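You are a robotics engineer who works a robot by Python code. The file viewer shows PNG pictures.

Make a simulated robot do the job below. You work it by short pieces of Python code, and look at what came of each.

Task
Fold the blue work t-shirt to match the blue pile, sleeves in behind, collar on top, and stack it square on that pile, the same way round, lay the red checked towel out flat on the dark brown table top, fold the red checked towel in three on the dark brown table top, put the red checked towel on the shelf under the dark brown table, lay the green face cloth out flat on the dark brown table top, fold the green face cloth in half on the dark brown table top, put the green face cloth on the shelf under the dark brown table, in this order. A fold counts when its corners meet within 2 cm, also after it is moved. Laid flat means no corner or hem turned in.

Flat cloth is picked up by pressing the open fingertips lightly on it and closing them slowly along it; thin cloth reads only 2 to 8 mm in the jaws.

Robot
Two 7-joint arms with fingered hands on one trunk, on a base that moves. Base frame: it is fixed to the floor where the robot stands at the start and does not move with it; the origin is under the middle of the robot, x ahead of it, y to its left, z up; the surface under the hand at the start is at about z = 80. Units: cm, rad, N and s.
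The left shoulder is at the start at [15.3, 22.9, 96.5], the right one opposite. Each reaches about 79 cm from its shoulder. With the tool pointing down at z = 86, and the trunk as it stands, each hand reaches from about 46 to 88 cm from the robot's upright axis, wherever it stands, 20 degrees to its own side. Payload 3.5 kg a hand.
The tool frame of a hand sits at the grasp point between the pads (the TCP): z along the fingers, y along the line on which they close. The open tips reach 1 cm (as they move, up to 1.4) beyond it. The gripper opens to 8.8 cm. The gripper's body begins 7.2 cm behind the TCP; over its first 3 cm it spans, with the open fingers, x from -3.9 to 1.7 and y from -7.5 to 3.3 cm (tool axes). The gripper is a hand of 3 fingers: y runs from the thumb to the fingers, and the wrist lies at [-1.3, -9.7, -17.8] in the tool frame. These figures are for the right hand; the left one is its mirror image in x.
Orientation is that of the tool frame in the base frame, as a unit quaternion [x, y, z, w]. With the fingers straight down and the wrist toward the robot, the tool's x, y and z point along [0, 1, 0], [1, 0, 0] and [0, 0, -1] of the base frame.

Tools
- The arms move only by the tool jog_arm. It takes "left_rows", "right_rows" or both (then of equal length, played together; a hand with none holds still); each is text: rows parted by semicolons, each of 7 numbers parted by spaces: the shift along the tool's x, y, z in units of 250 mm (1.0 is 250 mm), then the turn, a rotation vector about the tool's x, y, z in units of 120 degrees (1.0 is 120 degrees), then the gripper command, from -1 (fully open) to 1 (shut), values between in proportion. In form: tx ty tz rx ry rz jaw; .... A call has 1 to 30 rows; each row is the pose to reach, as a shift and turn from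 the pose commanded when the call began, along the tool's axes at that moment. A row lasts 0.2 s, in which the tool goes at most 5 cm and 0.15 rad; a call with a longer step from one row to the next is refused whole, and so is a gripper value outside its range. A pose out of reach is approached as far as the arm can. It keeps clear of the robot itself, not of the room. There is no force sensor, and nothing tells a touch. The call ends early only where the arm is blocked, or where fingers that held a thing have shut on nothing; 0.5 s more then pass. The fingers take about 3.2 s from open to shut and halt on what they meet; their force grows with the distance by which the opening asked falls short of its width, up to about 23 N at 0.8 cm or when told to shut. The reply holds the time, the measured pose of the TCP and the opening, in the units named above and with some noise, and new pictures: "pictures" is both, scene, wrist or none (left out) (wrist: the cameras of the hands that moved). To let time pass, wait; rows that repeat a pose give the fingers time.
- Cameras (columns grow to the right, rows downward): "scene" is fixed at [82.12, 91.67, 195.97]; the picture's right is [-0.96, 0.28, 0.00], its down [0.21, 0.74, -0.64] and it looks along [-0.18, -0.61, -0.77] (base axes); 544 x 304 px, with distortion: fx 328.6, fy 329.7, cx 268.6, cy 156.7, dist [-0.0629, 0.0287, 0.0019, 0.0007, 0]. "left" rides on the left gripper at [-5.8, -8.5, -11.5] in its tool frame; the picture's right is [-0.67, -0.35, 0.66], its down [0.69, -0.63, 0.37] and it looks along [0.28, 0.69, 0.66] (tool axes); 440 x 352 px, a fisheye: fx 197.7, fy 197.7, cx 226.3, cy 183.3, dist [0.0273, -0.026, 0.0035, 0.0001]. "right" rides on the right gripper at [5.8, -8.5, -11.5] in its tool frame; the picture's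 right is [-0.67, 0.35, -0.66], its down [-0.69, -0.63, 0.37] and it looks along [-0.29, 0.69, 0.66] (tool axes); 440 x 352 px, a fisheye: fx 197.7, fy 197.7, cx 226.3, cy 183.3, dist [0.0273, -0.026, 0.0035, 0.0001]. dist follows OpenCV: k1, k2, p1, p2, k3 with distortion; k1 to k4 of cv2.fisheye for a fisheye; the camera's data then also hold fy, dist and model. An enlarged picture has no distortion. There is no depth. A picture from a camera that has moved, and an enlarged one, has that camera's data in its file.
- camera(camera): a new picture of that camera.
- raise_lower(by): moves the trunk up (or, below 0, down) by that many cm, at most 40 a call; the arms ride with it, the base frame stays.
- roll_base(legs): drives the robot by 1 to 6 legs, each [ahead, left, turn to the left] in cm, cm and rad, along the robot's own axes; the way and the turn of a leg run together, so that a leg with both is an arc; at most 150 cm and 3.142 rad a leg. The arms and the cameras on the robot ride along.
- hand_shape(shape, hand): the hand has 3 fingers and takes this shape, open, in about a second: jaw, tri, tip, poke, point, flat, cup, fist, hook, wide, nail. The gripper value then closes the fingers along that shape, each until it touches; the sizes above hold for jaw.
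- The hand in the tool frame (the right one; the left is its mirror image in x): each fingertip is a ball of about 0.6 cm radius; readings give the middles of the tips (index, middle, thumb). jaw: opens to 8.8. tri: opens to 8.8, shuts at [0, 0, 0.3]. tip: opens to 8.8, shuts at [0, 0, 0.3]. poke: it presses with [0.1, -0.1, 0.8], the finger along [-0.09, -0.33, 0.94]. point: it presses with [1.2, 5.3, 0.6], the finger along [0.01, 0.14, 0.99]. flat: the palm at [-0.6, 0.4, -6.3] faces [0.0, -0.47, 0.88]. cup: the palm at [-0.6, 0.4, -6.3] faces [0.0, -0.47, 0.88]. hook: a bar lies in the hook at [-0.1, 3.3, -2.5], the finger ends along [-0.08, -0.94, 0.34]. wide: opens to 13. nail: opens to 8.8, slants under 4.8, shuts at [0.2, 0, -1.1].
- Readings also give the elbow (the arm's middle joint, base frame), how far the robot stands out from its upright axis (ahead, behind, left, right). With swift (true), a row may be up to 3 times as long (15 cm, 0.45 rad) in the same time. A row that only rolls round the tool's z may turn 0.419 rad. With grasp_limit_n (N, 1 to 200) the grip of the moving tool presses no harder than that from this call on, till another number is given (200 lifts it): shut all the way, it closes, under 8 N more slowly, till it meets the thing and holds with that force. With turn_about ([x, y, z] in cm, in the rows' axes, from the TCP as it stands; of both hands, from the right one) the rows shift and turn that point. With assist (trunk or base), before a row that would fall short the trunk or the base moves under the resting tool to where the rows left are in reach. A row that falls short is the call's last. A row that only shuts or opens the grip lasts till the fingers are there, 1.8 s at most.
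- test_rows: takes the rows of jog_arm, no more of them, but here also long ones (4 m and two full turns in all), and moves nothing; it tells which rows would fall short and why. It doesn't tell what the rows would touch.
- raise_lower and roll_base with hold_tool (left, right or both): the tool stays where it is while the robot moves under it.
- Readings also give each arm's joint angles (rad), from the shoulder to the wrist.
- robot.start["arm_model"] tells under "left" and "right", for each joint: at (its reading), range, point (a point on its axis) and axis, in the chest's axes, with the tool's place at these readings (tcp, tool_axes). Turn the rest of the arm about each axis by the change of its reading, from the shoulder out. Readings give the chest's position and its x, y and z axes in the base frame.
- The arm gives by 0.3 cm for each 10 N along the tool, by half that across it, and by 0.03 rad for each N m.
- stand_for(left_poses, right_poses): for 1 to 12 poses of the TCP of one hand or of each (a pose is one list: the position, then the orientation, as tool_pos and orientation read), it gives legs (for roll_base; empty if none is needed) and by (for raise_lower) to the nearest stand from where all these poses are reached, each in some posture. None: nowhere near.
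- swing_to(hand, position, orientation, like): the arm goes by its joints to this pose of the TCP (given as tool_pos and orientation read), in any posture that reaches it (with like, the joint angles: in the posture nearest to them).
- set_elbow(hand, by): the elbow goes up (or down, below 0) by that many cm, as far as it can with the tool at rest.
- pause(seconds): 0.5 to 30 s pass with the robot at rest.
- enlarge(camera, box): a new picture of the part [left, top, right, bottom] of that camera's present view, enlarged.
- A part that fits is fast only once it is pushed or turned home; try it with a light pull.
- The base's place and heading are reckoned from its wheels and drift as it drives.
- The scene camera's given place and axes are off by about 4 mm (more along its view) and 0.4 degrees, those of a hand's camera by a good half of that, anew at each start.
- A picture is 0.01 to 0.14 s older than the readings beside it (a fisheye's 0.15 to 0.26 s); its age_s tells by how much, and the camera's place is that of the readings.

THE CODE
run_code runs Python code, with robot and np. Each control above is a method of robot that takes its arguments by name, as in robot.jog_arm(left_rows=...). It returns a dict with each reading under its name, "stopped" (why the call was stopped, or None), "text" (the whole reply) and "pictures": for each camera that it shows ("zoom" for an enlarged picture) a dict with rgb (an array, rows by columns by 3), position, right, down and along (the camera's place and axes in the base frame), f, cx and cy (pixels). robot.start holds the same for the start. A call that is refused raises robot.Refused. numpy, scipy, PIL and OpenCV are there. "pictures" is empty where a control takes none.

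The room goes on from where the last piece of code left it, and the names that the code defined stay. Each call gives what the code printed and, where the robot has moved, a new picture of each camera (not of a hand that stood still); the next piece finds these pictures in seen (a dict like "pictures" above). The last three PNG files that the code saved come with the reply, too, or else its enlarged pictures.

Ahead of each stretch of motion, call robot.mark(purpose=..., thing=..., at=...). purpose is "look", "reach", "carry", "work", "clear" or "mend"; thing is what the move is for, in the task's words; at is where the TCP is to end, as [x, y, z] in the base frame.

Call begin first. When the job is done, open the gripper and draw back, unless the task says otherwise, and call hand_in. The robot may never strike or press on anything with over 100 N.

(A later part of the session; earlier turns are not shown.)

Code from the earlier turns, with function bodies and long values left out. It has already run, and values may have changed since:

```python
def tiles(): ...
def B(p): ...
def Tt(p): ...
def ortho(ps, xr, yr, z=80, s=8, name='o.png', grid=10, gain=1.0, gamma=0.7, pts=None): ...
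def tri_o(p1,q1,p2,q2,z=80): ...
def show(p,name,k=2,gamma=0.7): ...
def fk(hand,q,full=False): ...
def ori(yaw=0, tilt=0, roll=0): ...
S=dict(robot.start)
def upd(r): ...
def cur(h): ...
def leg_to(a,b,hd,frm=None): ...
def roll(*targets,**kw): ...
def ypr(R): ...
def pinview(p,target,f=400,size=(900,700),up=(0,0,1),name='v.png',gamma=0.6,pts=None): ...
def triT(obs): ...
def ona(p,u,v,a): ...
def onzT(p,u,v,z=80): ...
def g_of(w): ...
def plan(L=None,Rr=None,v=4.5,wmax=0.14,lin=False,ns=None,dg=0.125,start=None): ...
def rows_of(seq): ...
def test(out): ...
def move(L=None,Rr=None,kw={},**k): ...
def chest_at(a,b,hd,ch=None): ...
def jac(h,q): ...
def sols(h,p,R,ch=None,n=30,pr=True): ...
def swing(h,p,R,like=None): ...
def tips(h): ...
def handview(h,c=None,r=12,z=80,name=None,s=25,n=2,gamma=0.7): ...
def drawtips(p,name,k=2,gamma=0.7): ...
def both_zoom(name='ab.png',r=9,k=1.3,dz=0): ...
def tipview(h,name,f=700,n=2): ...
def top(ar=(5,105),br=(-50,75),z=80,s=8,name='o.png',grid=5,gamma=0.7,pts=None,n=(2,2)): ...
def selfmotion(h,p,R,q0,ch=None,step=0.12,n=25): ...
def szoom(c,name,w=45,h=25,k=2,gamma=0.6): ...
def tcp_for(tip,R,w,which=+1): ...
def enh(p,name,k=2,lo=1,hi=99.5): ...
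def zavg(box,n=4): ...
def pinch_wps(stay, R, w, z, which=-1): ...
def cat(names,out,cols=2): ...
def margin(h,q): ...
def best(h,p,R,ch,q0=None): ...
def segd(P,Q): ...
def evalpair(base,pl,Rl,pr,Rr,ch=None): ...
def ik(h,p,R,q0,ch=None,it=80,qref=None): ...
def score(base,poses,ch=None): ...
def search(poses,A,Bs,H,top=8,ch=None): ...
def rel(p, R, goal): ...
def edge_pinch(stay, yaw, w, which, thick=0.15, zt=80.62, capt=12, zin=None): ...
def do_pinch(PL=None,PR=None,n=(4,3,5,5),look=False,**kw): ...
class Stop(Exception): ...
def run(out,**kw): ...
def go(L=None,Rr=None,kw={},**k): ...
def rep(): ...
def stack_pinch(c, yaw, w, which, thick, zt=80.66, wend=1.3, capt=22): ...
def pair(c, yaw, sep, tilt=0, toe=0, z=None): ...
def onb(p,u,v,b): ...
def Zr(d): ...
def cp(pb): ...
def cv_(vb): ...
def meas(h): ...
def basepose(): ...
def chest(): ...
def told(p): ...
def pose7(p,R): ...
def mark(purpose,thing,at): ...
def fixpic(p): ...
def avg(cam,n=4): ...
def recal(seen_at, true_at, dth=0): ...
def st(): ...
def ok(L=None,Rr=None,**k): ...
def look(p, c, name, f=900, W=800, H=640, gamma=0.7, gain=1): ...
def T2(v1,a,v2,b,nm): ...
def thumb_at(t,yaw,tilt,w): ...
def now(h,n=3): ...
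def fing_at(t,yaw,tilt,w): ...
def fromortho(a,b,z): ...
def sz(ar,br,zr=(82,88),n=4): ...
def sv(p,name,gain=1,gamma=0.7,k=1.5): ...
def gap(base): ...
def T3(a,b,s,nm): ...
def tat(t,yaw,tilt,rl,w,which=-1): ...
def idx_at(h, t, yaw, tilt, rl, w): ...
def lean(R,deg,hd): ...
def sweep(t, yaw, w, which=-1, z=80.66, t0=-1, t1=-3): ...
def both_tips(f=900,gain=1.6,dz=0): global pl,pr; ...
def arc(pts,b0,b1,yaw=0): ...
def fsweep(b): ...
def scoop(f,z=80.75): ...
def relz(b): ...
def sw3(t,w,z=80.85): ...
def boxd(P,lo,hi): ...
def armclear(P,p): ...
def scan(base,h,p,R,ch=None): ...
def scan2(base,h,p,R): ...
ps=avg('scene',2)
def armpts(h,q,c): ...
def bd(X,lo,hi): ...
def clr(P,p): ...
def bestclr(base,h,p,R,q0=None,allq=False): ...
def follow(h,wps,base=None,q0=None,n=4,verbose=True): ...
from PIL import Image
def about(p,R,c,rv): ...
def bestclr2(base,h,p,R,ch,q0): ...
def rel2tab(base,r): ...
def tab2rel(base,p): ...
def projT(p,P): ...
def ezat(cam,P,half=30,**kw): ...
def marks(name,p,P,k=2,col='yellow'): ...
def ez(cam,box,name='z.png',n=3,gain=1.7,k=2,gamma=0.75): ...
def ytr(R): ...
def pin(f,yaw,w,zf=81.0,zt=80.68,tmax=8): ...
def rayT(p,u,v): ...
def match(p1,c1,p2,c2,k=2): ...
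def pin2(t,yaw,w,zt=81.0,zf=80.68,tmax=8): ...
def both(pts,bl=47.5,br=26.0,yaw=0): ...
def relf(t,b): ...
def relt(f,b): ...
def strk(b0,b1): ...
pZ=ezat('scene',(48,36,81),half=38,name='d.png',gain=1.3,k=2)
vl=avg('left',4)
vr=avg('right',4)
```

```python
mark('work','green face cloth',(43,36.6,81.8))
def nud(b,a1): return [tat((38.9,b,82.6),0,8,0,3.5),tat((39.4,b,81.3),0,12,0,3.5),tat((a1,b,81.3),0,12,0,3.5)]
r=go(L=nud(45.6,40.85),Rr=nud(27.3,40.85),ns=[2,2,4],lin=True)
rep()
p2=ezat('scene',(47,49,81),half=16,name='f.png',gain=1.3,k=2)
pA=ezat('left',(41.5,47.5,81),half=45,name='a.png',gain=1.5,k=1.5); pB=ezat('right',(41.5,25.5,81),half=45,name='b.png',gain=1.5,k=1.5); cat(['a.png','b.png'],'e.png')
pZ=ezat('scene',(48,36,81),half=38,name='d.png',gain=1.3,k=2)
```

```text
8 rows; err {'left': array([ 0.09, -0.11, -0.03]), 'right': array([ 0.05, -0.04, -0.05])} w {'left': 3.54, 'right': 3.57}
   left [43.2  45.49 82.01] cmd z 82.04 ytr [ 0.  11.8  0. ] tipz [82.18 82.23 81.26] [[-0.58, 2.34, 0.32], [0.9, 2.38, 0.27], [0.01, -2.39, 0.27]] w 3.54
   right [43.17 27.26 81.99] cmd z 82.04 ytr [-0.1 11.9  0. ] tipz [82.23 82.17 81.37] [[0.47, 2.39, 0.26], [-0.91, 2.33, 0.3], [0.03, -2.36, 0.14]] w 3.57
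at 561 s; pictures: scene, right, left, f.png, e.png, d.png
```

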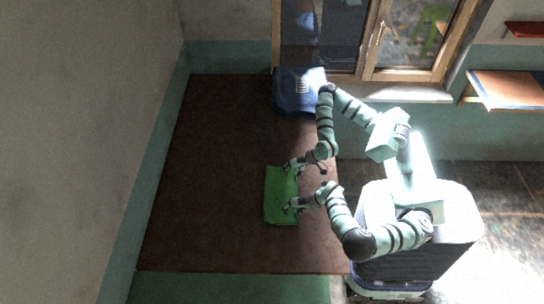

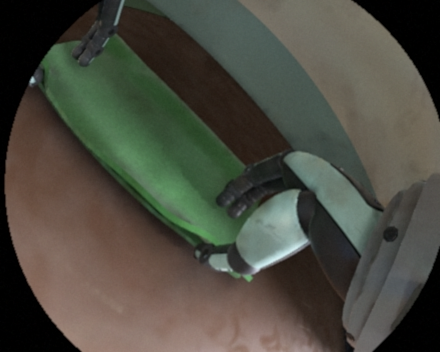

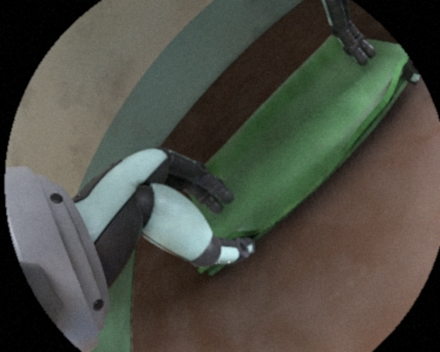

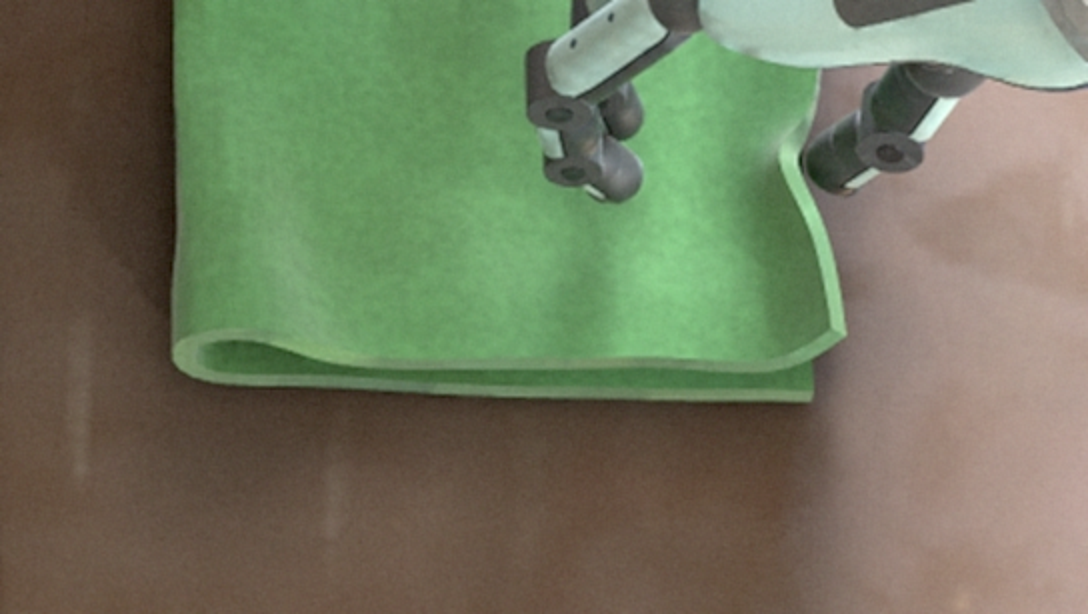

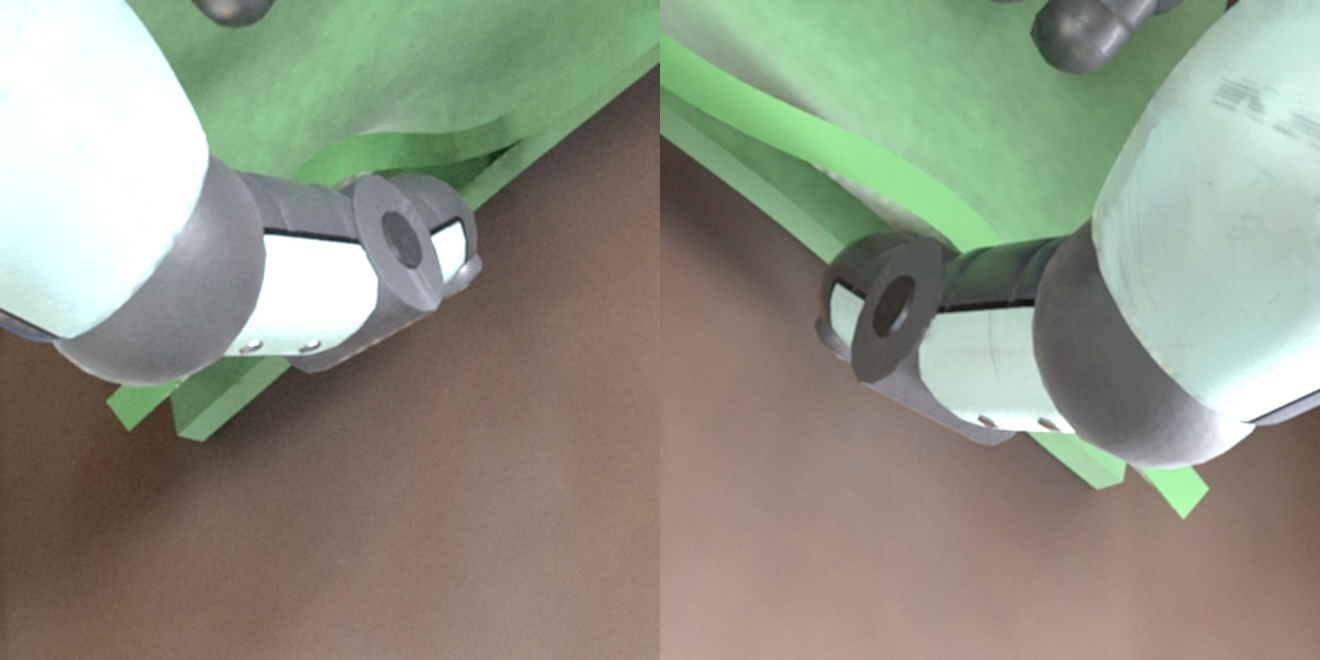

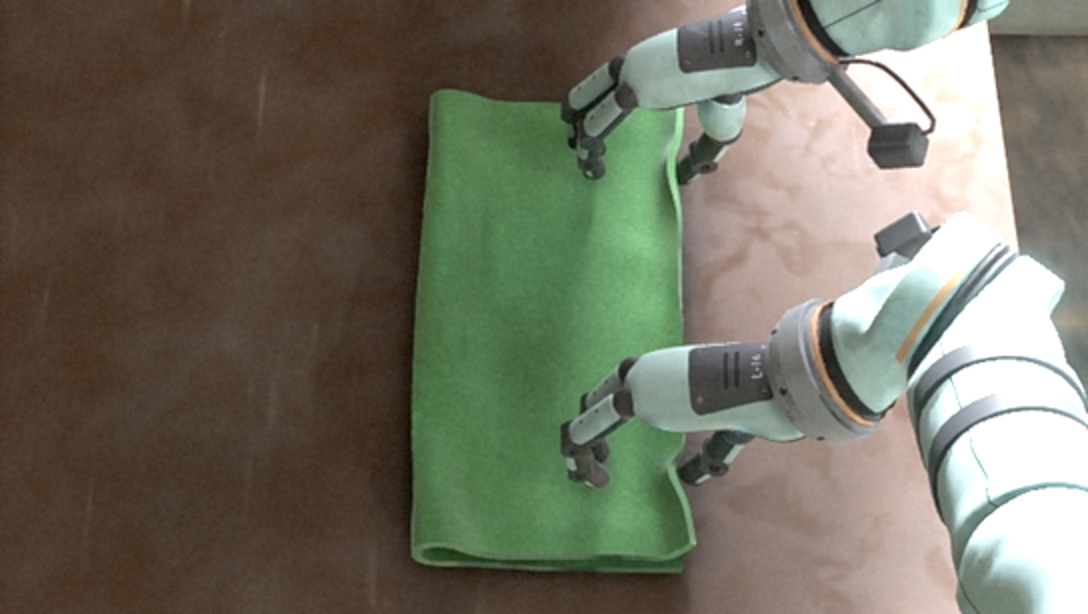

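```python
mark('mend','green face cloth',(38.7,36.6,81.5))
def smo(b0,b1,ae): return [tat((43.6,b0,82.5),0,4,0,3.0,which=1),tat((41.8,b0,81.75),0,0,0,3.0,which=1),tat((ae+0.35,b1,81.6),0,-3,0,3.0,which=1),tat((ae,b1,81.2),0,-4,0,3.0,which=1)]
r=go(L=smo(45.4,48.8,41.1),Rr=smo(27.6,24.0,40.8),ns=[2,3,5,2],lin=True)
upd(robot.pause(seconds=1.0))
rep()
p2=ezat('scene',(47,49,81),half=16,name='f.png',gain=1.3,k=2)
pZ=ezat('scene',(48,36,81),half=38,name='d.png',gain=1.3,k=2)
```

```text
12 rows; err {'left': array([ 0.1 , -0.06,  0.05]), 'right': array([ 0.09, -0.01,  0.01])} w {'left': 3.13, 'right': 3.13}
   left [39.1  48.71 81.66] cmd z 81.60 ytr [-0.2 -3.7 -0.1] tipz [81.2  81.24 81.57] [[-0.55, 2.1, 0.32], [0.99, 2.09, 0.28], [0.01, -2.13, 0.23]] w 3.06
   right [38.8  23.97 81.61] cmd z 81.60 ytr [ 0.1 -3.9 -0.1] tipz [81.15 81.18 81.57] [[0.55, 2.15, 0.31], [-0.96, 2.11, 0.29], [-0.02, -2.08, 0.18]] w 3.06
at 565 s; pictures: scene, right, left, f.png, d.png
```

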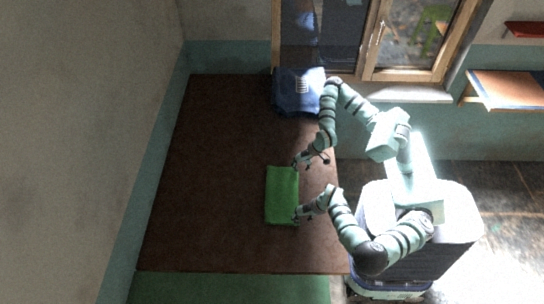

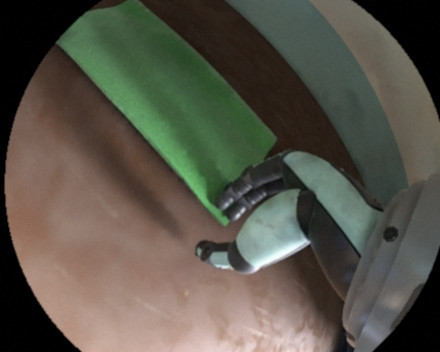

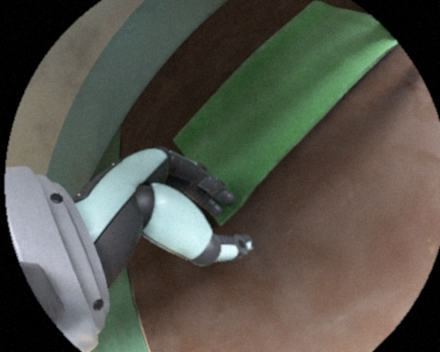

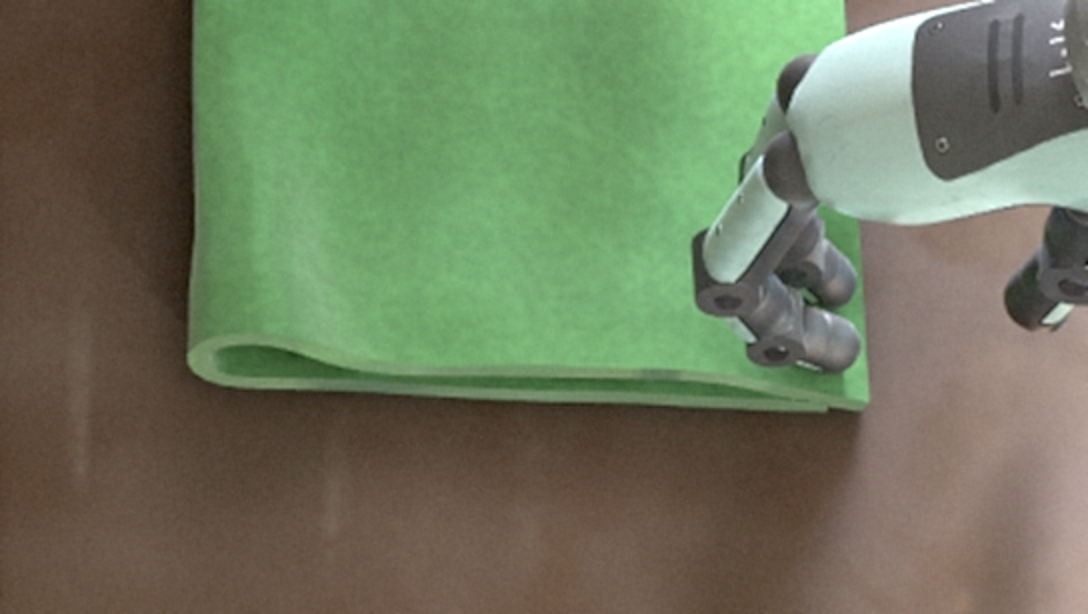

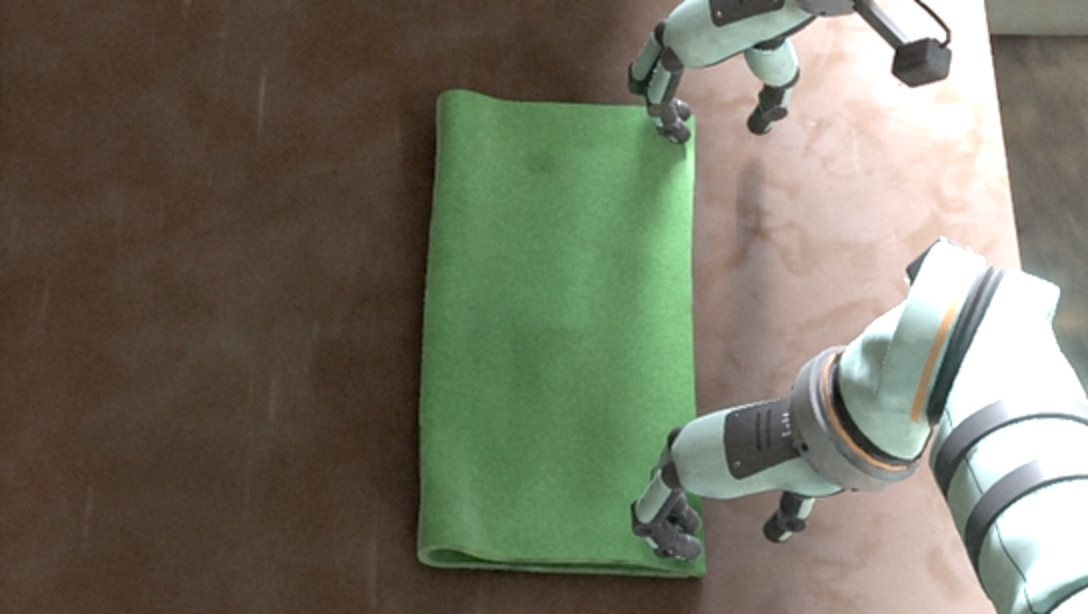

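```python
mark('clear','green face cloth',(41,36.6,87))
r=go(L=[tat((41.3,48.8,83),0,-3,0,3.3,which=1),tat((43,48.0,87),0,0,0,4.2,which=1)],Rr=[tat((41.0,24.0,83),0,-3,0,3.3,which=1),tat((43,25.0,87),0,0,0,4.2,which=1)],ns=[2,2])
upd(robot.pause(seconds=1.5))
rep()
p2=ezat('scene',(47,49,81),half=16,name='f.png',gain=1.3,k=2)
pA=ezat('left',(41,49.5,81),half=40,name='a.png',gain=1.5,k=1.5); pB=ezat('right',(41,23.5,81),half=40,name='b.png',gain=1.5,k=1.5)
pC=ezat('left',(41,23.5,81),half=35,name='c.png',gain=1.5,k=1.5); pD=ezat('right',(41,49.5,81),half=35,name='d.png',gain=1.5,k=1.5); cat(['a.png','b.png','d.png','c.png'],'e.png')
Image.open('f.png').save('f.png')
pZ=ezat('scene',(48,36,81),half=38,name='g.png',gain=1.3,k=2)
```

```text
4 rows; err {'left': array([ 0.  , -0.1 , -0.02]), 'right': array([ 0.07, -0.06, -0.07])} w {'left': 4.15, 'right': 4.08}
   left [40.26 47.91 87.21] cmd z 87.25 ytr [-0.2  0.  -0.2] tipz [86.93 86.86 86.98] [[-0.54, 2.73, 0.28], [0.92, 2.71, 0.35], [-0.05, -2.68, 0.23]] w 4.15
   right [40.36 25.01 87.21] cmd z 87.25 ytr [ 0. -0.  0.] tipz [86.88 86.89 86.94] [[0.54, 2.76, 0.33], [-0.87, 2.65, 0.32], [-0.04, -2.86, 0.27]] w 4.08
at 568 s; pictures: scene, right, left, e.png, f.png, g.png
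```

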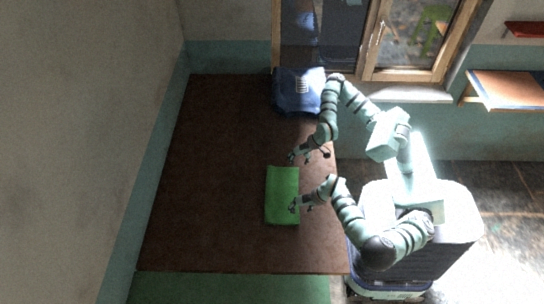

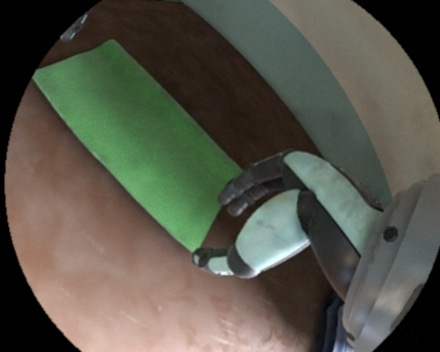

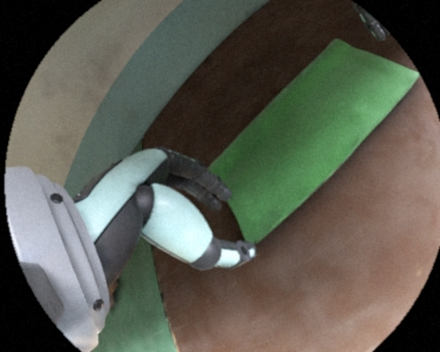

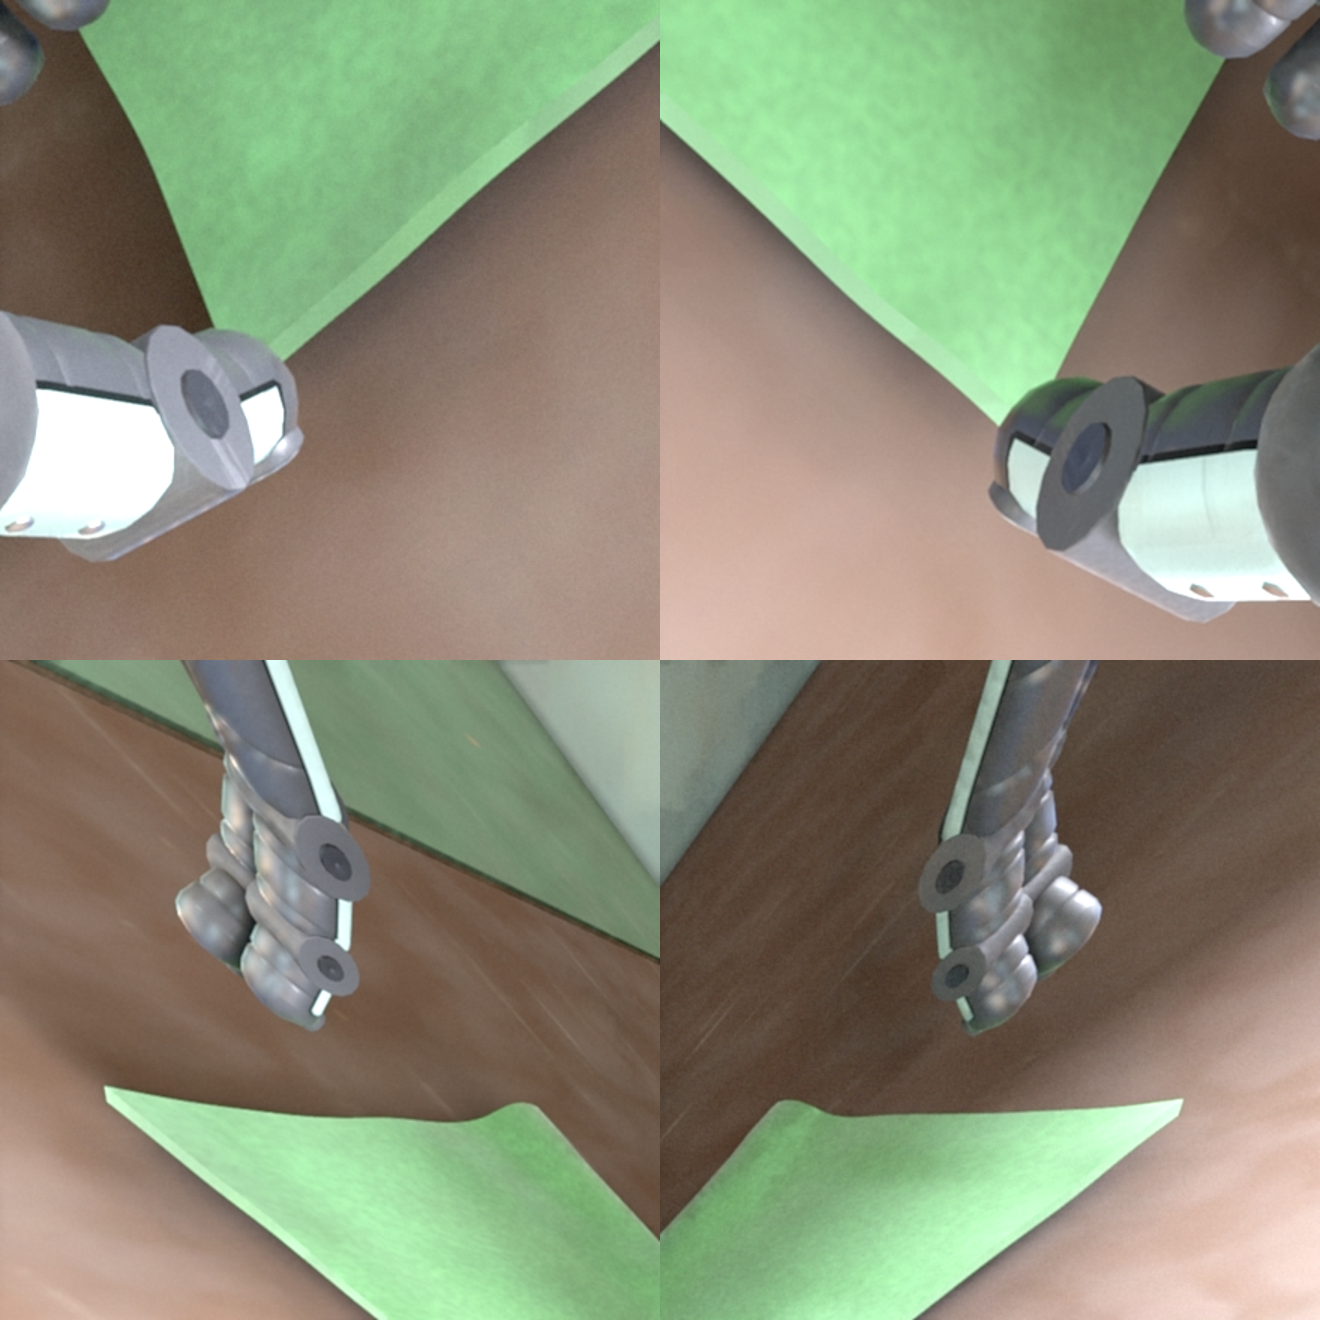

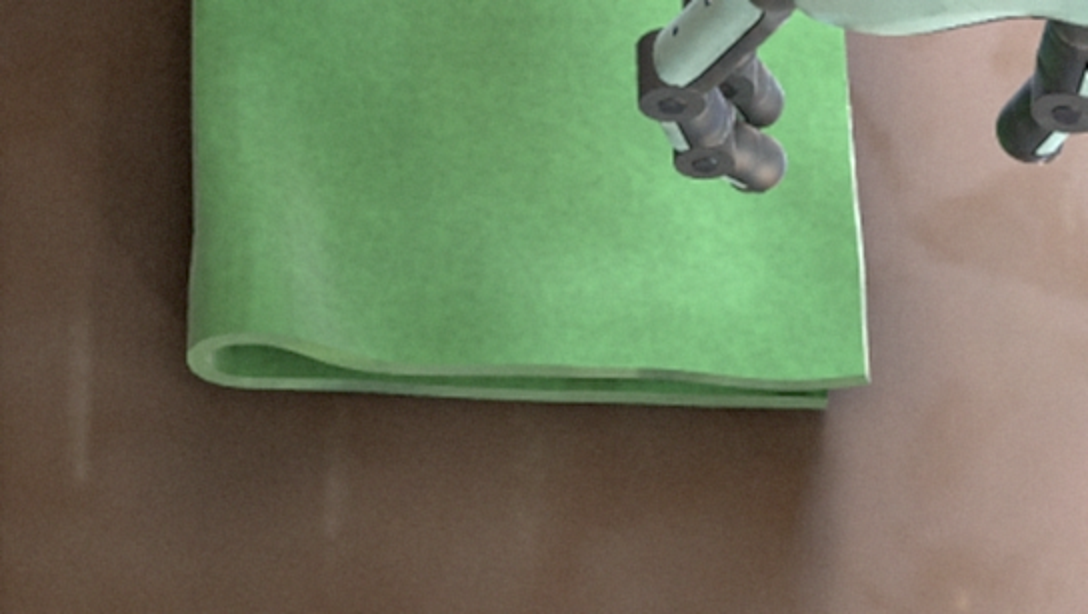

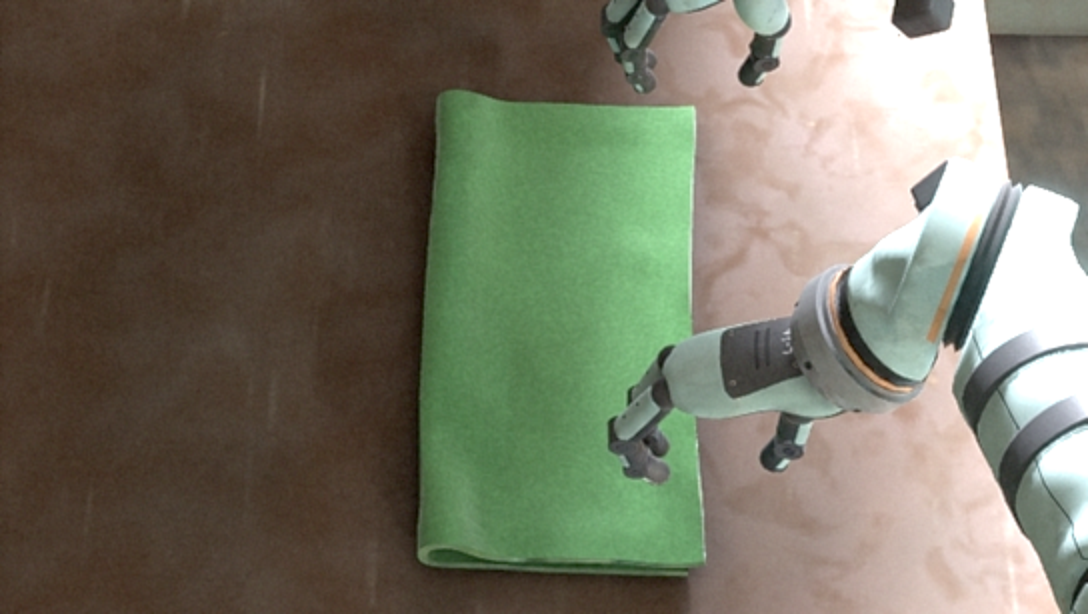

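```python
print(np.round(onzT(pZ,419/2,505/2,81.1),2), np.round(onzT(pZ,436/2,160/2,81.1),2), np.round(onzT(pZ,695/2,107/2,80.9),2),np.round(onzT(pZ,705/2,565/2,80.9),2),np.round(onzT(pZ,688/2,573/2,80.3),2))
mark('reach','green face cloth',(52.8,36.6,81.3))
tA=(50.0,46.8); tD=(49.8,26.3)
def pin3(t,w): return pin2(t,0,w,zt=81.42,zf=80.68,tmax=11)
pa=pin3(tA,4.5); pd=pin3(tD,4.5)
r=go(L=[(pa[0]+[-1,0,4],pa[1],4.5),pa],Rr=[(pd[0]+[-1,0,4],pd[1],4.5),pd],ns=[4,3])
rep(); tl=np.vstack([tips('left'),tips('right')]); print(np.round(tl,2))
p2=ezat('scene',(50,48,81),half=16,name='f.png',gain=1.3,k=2)
pZ=ezat('scene',(48,36,81),half=38,name='g.png',gain=1.3,k=2)
```

```text
[54.3  47.58 81.1 ] [53.97 26.67 81.1 ] [39.9  22.64 80.9 ] [40.49 50.44 80.9 ] [41.26 50.56 80.3 ]
7 rows; err {'left': array([ 0.07, -0.06,  0.07]), 'right': array([ 0.06, -0.02,  0.08])} w {'left': 4.39, 'right': 4.42}
   left [52.94 46.74 81.37] cmd z 81.30 ytr [-0.1 -7.2  0.1] tipz [80.69 80.72 81.54] [[-0.47, 2.84, 0.33], [0.85, 2.77, 0.31], [0.12, -2.89, 0.19]] w 4.39
   right [52.74 26.28 81.38] cmd z 81.30 ytr [ 0.2 -7.1  0.1] tipz [80.69 80.76 81.55] [[0.5, 2.83, 0.34], [-0.98, 2.78, 0.28], [-0.1, -2.91, 0.19]] w 4.42
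[[55.72 46.26 80.69]
 [55.65 47.58 80.72]
 [50.05 46.86 81.54]
 [55.5  26.79 80.69]
 [55.47 25.31 80.76]
 [49.83 26.17 81.55]]
at 570 s; pictures: scene, right, left, f.png, g.png
```

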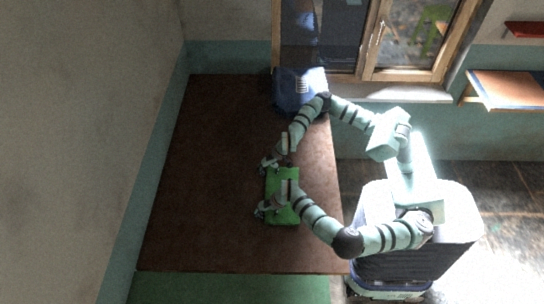

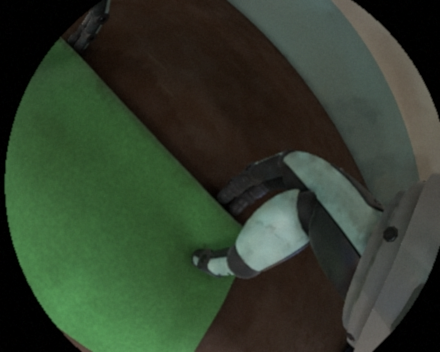

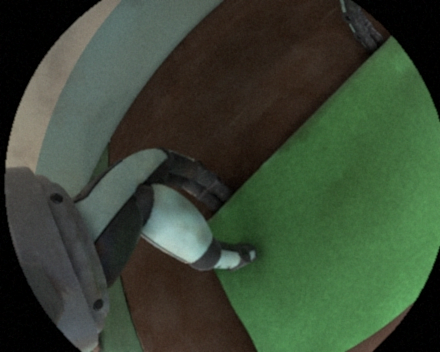

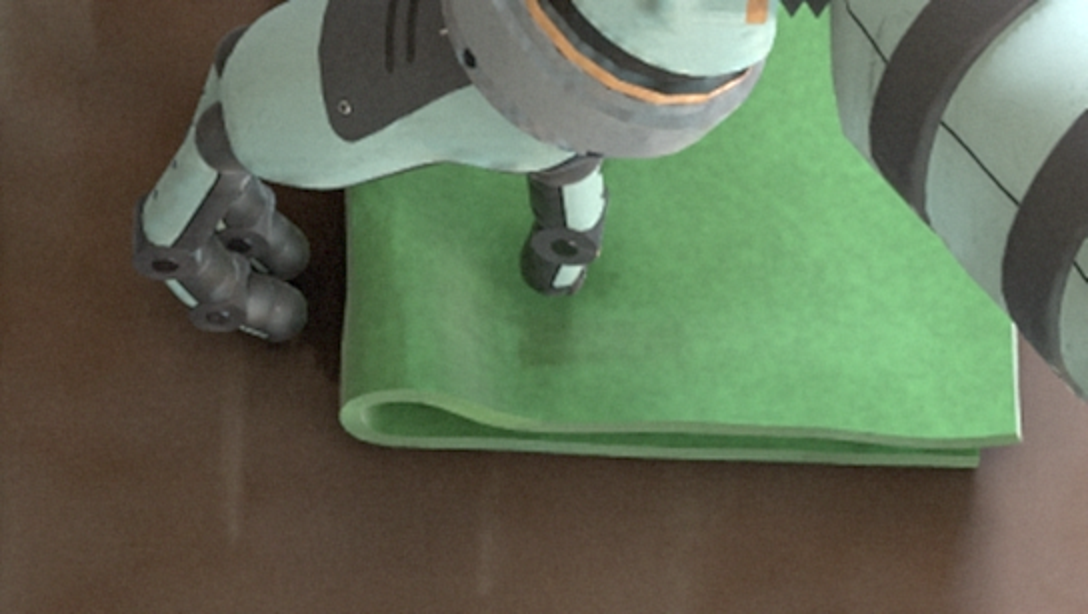

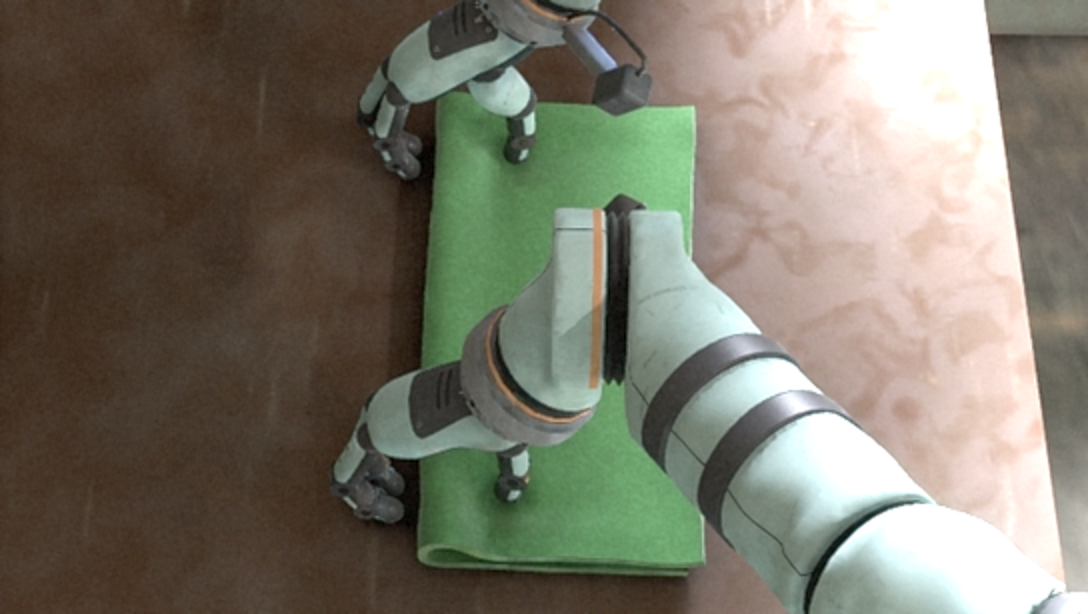

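```python
r=go(L=[pin3(tA,w) for w in (3.0,1.6,0)],Rr=[pin3(tD,w) for w in (3.0,1.6,0)],ns=[3,3,4],lin=True,kw=dict(grasp_limit_n=10))
rep(); tl=np.vstack([tips('left'),tips('right')]); print(np.round(tl,2))
p2=ezat('scene',(48,48,81),half=16,name='f.png',gain=1.3,k=2)
pZ=ezat('scene',(48,36,81),half=38,name='g.png',gain=1.3,k=2)
```

```text
10 rows; err {'left': array([ 0.08, -0.02,  0.02]), 'right': array([ 0.03, -0.03, -0.02])} w {'left': 1.33, 'right': 1.16}
   left [50.73 46.78 81.57] cmd z 81.55 ytr [ -0.2 -10.9  -0.2] tipz [81.16 81.13 81.56] [[-0.49, 0.9, 0.25], [0.88, 1.11, 0.23], [-0.03, -0.58, 0.12]] w 1.33
   right [50.49 26.27 81.53] cmd z 81.55 ytr [  0.1 -11.1   0.2] tipz [81.17 81.11 81.53] [[0.49, 0.86, 0.2], [-0.83, 1.19, 0.19], [0.05, -0.69, 0.13]] w 1.16
[[51.57 46.28 81.16]
 [51.78 47.65 81.13]
 [50.14 46.75 81.56]
 [51.29 26.76 81.17]
 [51.62 25.44 81.11]
 [49.79 26.32 81.53]]
at 572 s; pictures: scene, right, left, f.png, g.png
```

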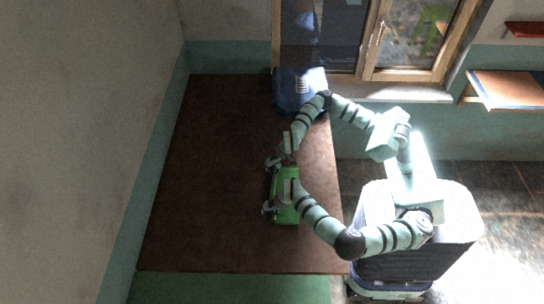

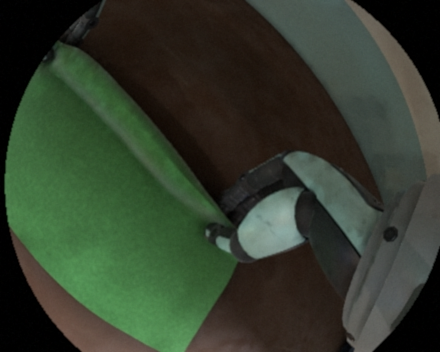

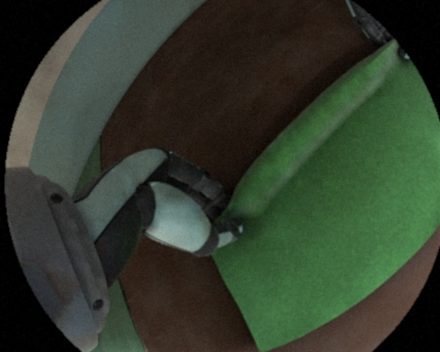

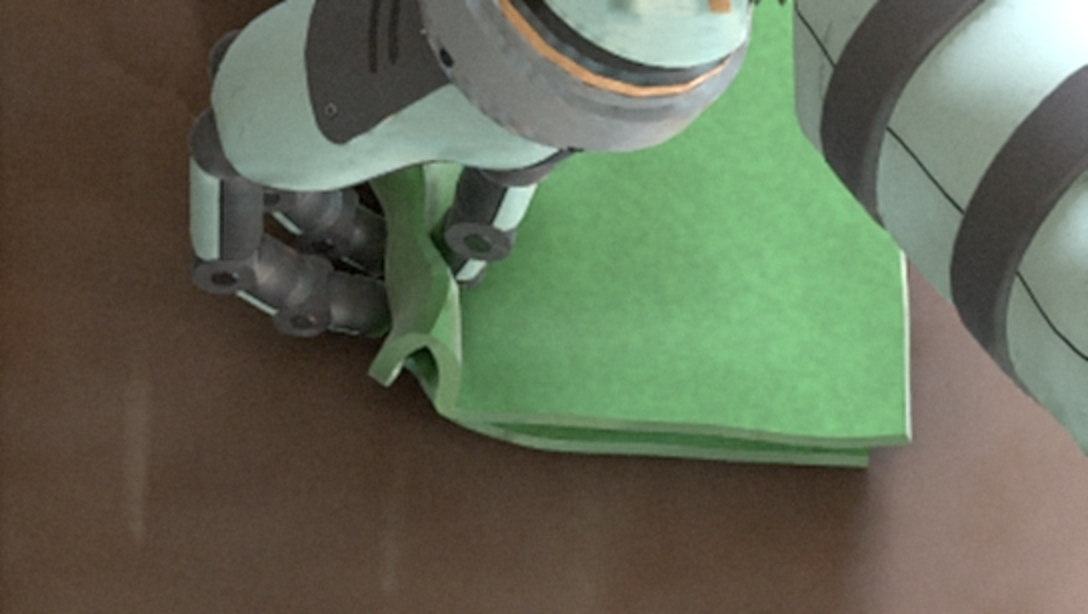

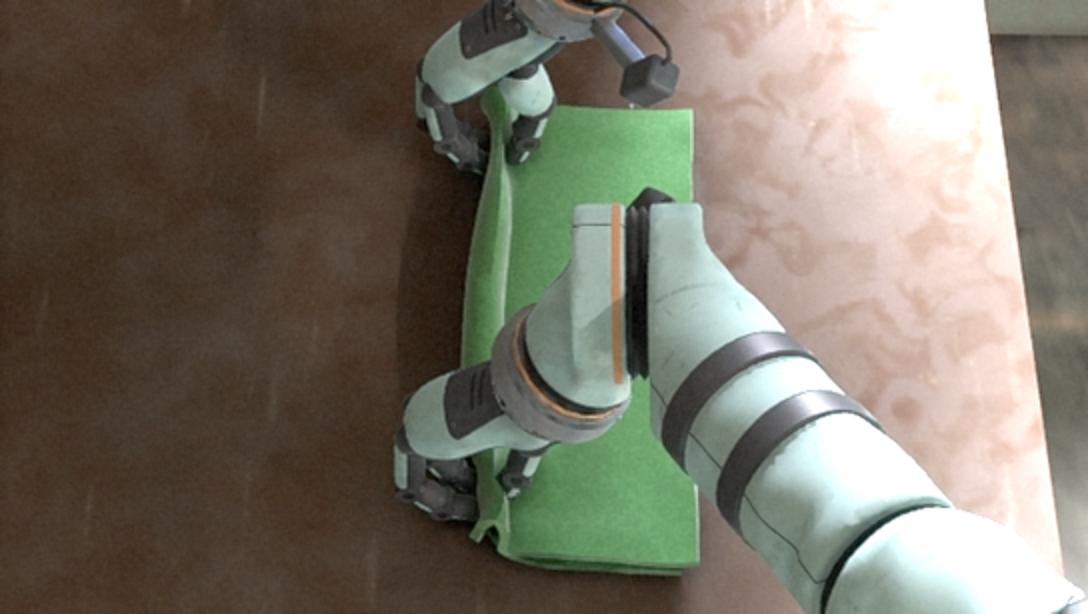

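```python
mark('carry','green face cloth',(36.5,-20.5,48.7))
FB=(-37.6,-3.3,-13)
rl_=tab2rel(FB,(36.0,-10.3,98)); rr_=tab2rel(FB,(36.0,-30.8,98)); print(rl_,rr_)
b=tuple(basepose()); pl=rel2tab(b,rl_); pr=rel2tab(b,rr_); yw=b[2]+13
r=go(L=[((50.2,46.8,86),ori(0,-4),0),((51,46.8,92.5),ori(3,3),0),(pl,ori(yw,10),0)],Rr=[((50.0,26.3,86),ori(0,-4),0),((52,26.3,92.5),ori(3,3),0),(pr,ori(yw,10),0)],v=3.0,kw=dict(grasp_limit_n=10))
rep()
for h in ['left','right']: print(h, np.round(tab2rel(b,Tt(cp(S[h+'_elbow']))),1), S[h+'_joint angles'])
pZ=ezat('scene',(61,40,92),half=38,name='g.png',gain=1.3,k=2)
```

```text
[73.28829415  9.73580715 98.        ] [ 77.89979076 -10.23877918  98.        ]
9 rows; err {'left': array([-0.05, -0.05,  0.12]), 'right': array([-0.01, -0.07,  0.12])} w {'left': 1.09, 'right': 1.12}
   left [60.25 46.13 98.12] cmd z 98.00 ytr [12.9 10.   0.1] tipz [97.95 98.09 98.02] [[-0.45, 0.86, 0.32], [0.81, 1.0, 0.21], [0.01, -0.64, -0.01]] w 1.09
   right [64.8  26.11 98.12] cmd z 98.00 ytr [12.6  9.7  0.1] tipz [98.04 98.03 98.01] [[0.38, 0.97, 0.25], [-0.93, 1.0, 0.26], [0.11, -0.47, 0.03]] w 1.12
left [ 40.1  28.7 112.9] [2.559, 0.836, -1.81, 1.29, 1.857, -1.47, 1.681]
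right [ 43.6 -30.2 104.4] [2.176, 0.815, -1.157, 1.033, 1.693, -1.415, 0.925]
at 575 s; pictures: scene, right, left, g.png
```

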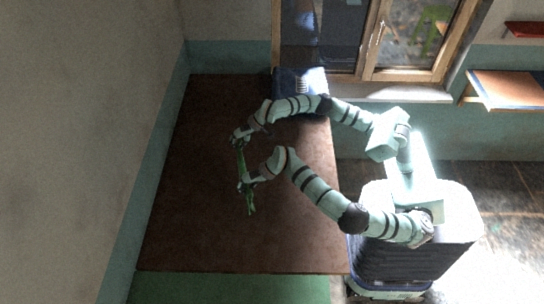

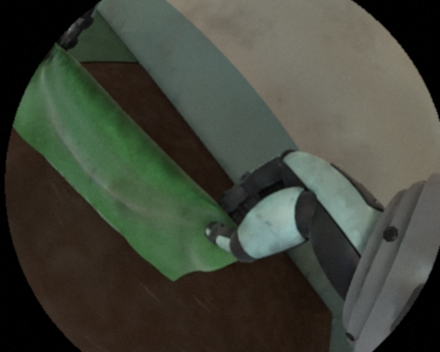

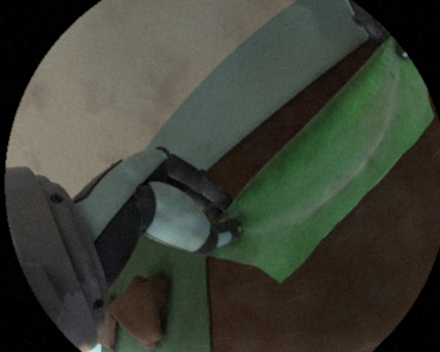

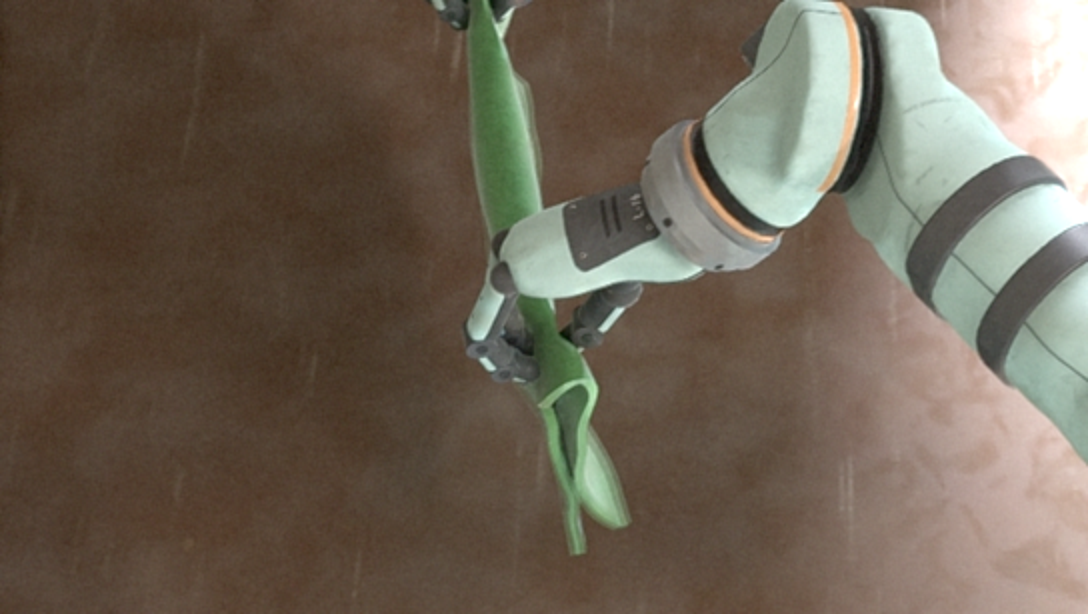

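```python
roll((-52,24,-6),(-57,-0.5,-13))
rep()
for h in ['left','right']: print(h, np.round(Tt(cp(S[h+'_elbow'])),1), S[h+'_joint angles'])
tl=np.vstack([tips('left'),tips('right')])
pZ=ezat('scene',tl.mean(0),half=24,name='g.png',gain=0.9,k=2,gamma=1.0); print(np.round(marks('g.png',pZ,tl)))
```

```text
roll [[-38.21, -14.89, -0.1001], [-0.89, -25.0, -0.1222]] stopped stopped in leg 2: the robot was blocked; the commanded pose is now the measured one base [-57.1   1.4 -12.9]
   left [16.38 -5.78 97.92] cmd z 0.00 ytr [ 0.6 10.   0.1] tipz [97.73 97.89 97.82] [[-0.41, 0.87, 0.35], [0.81, 1.0, 0.21], [0.01, -0.64, -0.01]] w 1.09
   right [ 16.69 -26.32  97.97] cmd z 0.00 ytr [ 0.4 10.1  0. ] tipz [97.89 97.94 97.86] [[0.38, 0.97, 0.25], [-1.01, 1.16, 0.24], [0.11, -0.47, 0.03]] w 1.12
left [-11.8  20.1 112.8] [2.559, 0.833, -1.81, 1.29, 1.855, -1.468, 1.684]
right [-21.3 -38.3 104.2] [2.171, 0.82, -1.157, 1.038, 1.686, -1.407, 0.922]
[[578. 487.]
 [581. 505.]
 [623. 493.]
 [502. 156.]
 [493. 134.]
 [538. 153.]]
at 582 s; pictures: scene, right, left, g.png
```

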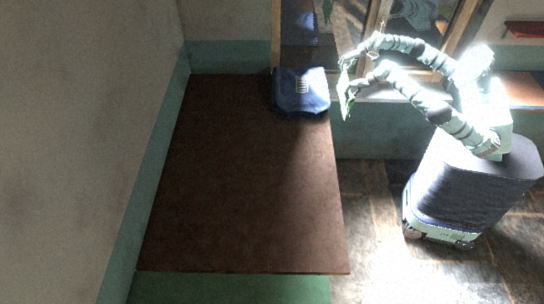

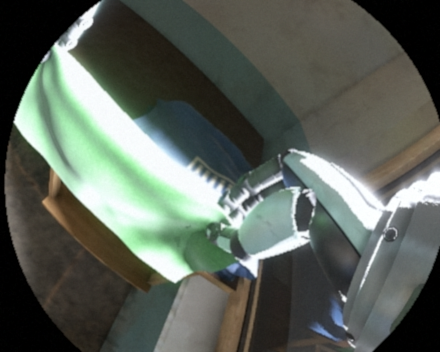

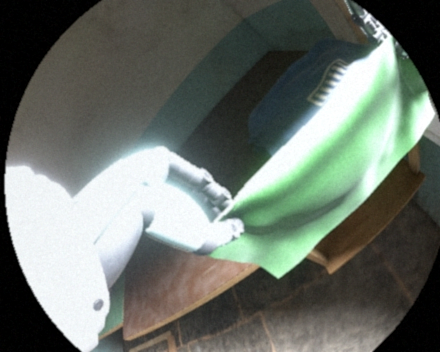

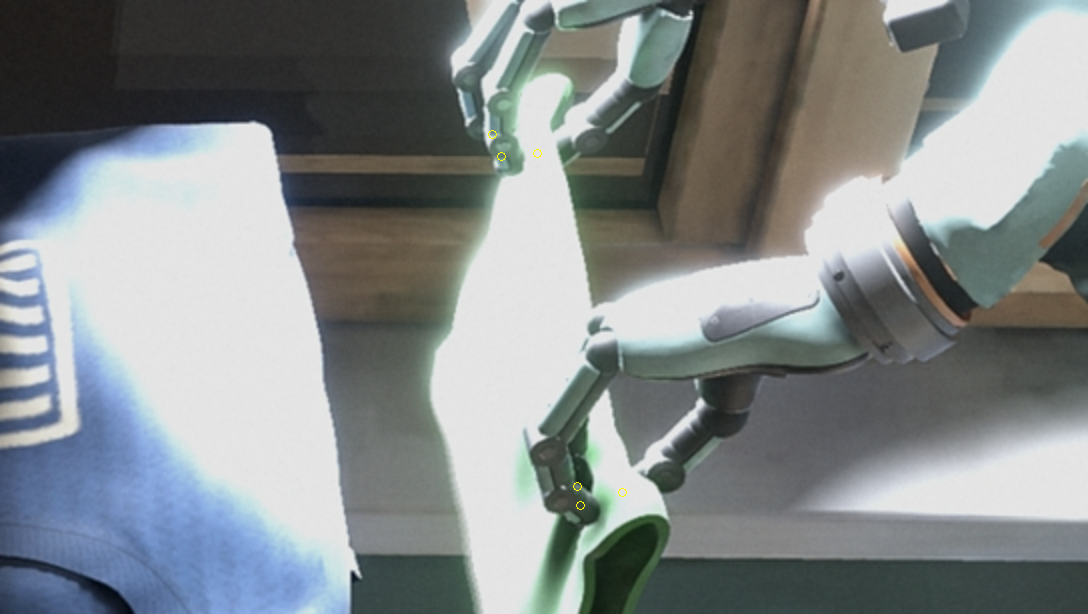

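```python
print(S['stopped']); print([ (k,S[k]) for k in S if k.startswith('stopped in leg')]); print(S['stands out'], S['chest position'])
p=ez('scene',[440,20,544,170],name='g.png',gain=0.9,k=2,gamma=1.0)
```

```text
stopped in leg 2: the robot was blocked; the commanded pose is now the measured one
[('stopped in leg 1', "the robot was blocked (the scanner: something stands in an arm's way); the commanded pose is now the measured one"), ('stopped in leg 2', 'the robot was blocked; the commanded pose is now the measured one')]
[82.0, 25.0, 36.0, 37.0] [-43.95, 11.27, 94.95]
at 583 s; pictures: g.png
```

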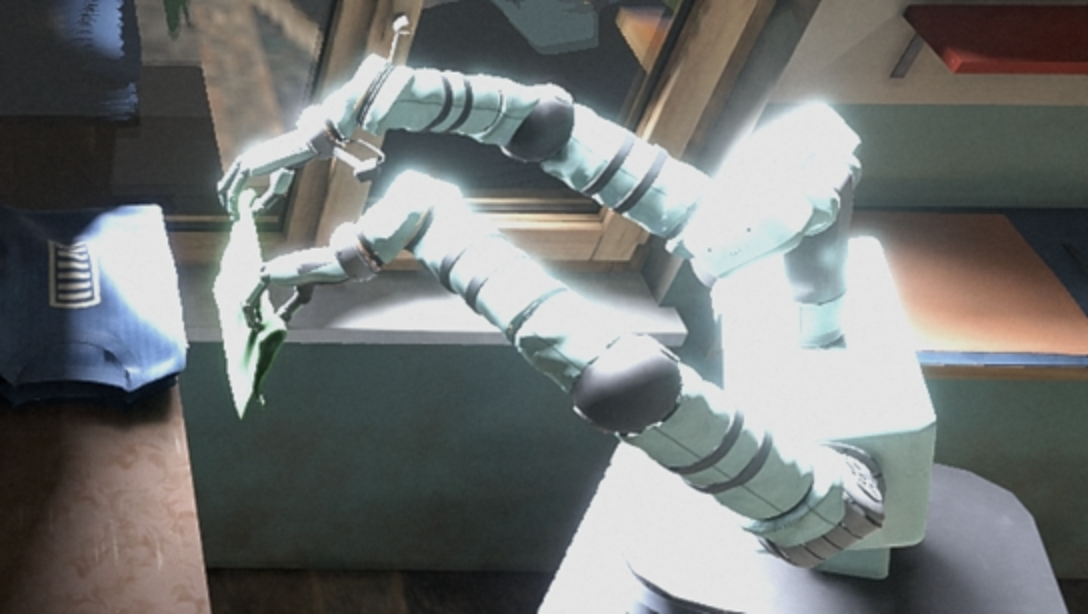

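```python
pn=avg('scene',4)
def crop(p): 
    im=np.asarray(p['rgb']).astype(np.uint8)[10:150,450:544]; return Image.fromarray(im).resize((94*5,140*5),Image.BICUBIC)
crop(ps).save('a.png'); crop(pn).save('b.png'); crop(robot.start['pictures']['scene']).save('c.png'); cat(['c.png','a.png','b.png'],'g.png',cols=3)
for u,v in [(918,353),(1088,365),(1005,213),(857,210)]: print([np.round(onzT(p,u/2,v/2,z),1) for z in (76,85)])
```

```text
[array([-80.2, -27.1,  76. ]), array([-70.3, -16.7,  85. ])]
[array([-102.2,  -25.1,   76. ]), array([-90.7, -14.8,  85. ])]
[array([-108.2,  -59.7,   76. ]), array([-96.2, -46.8,  85. ])]
[array([-85.8, -60. ,  76. ]), array([-75.5, -47.1,  85. ])]
at 583 s; pictures: g.png
```

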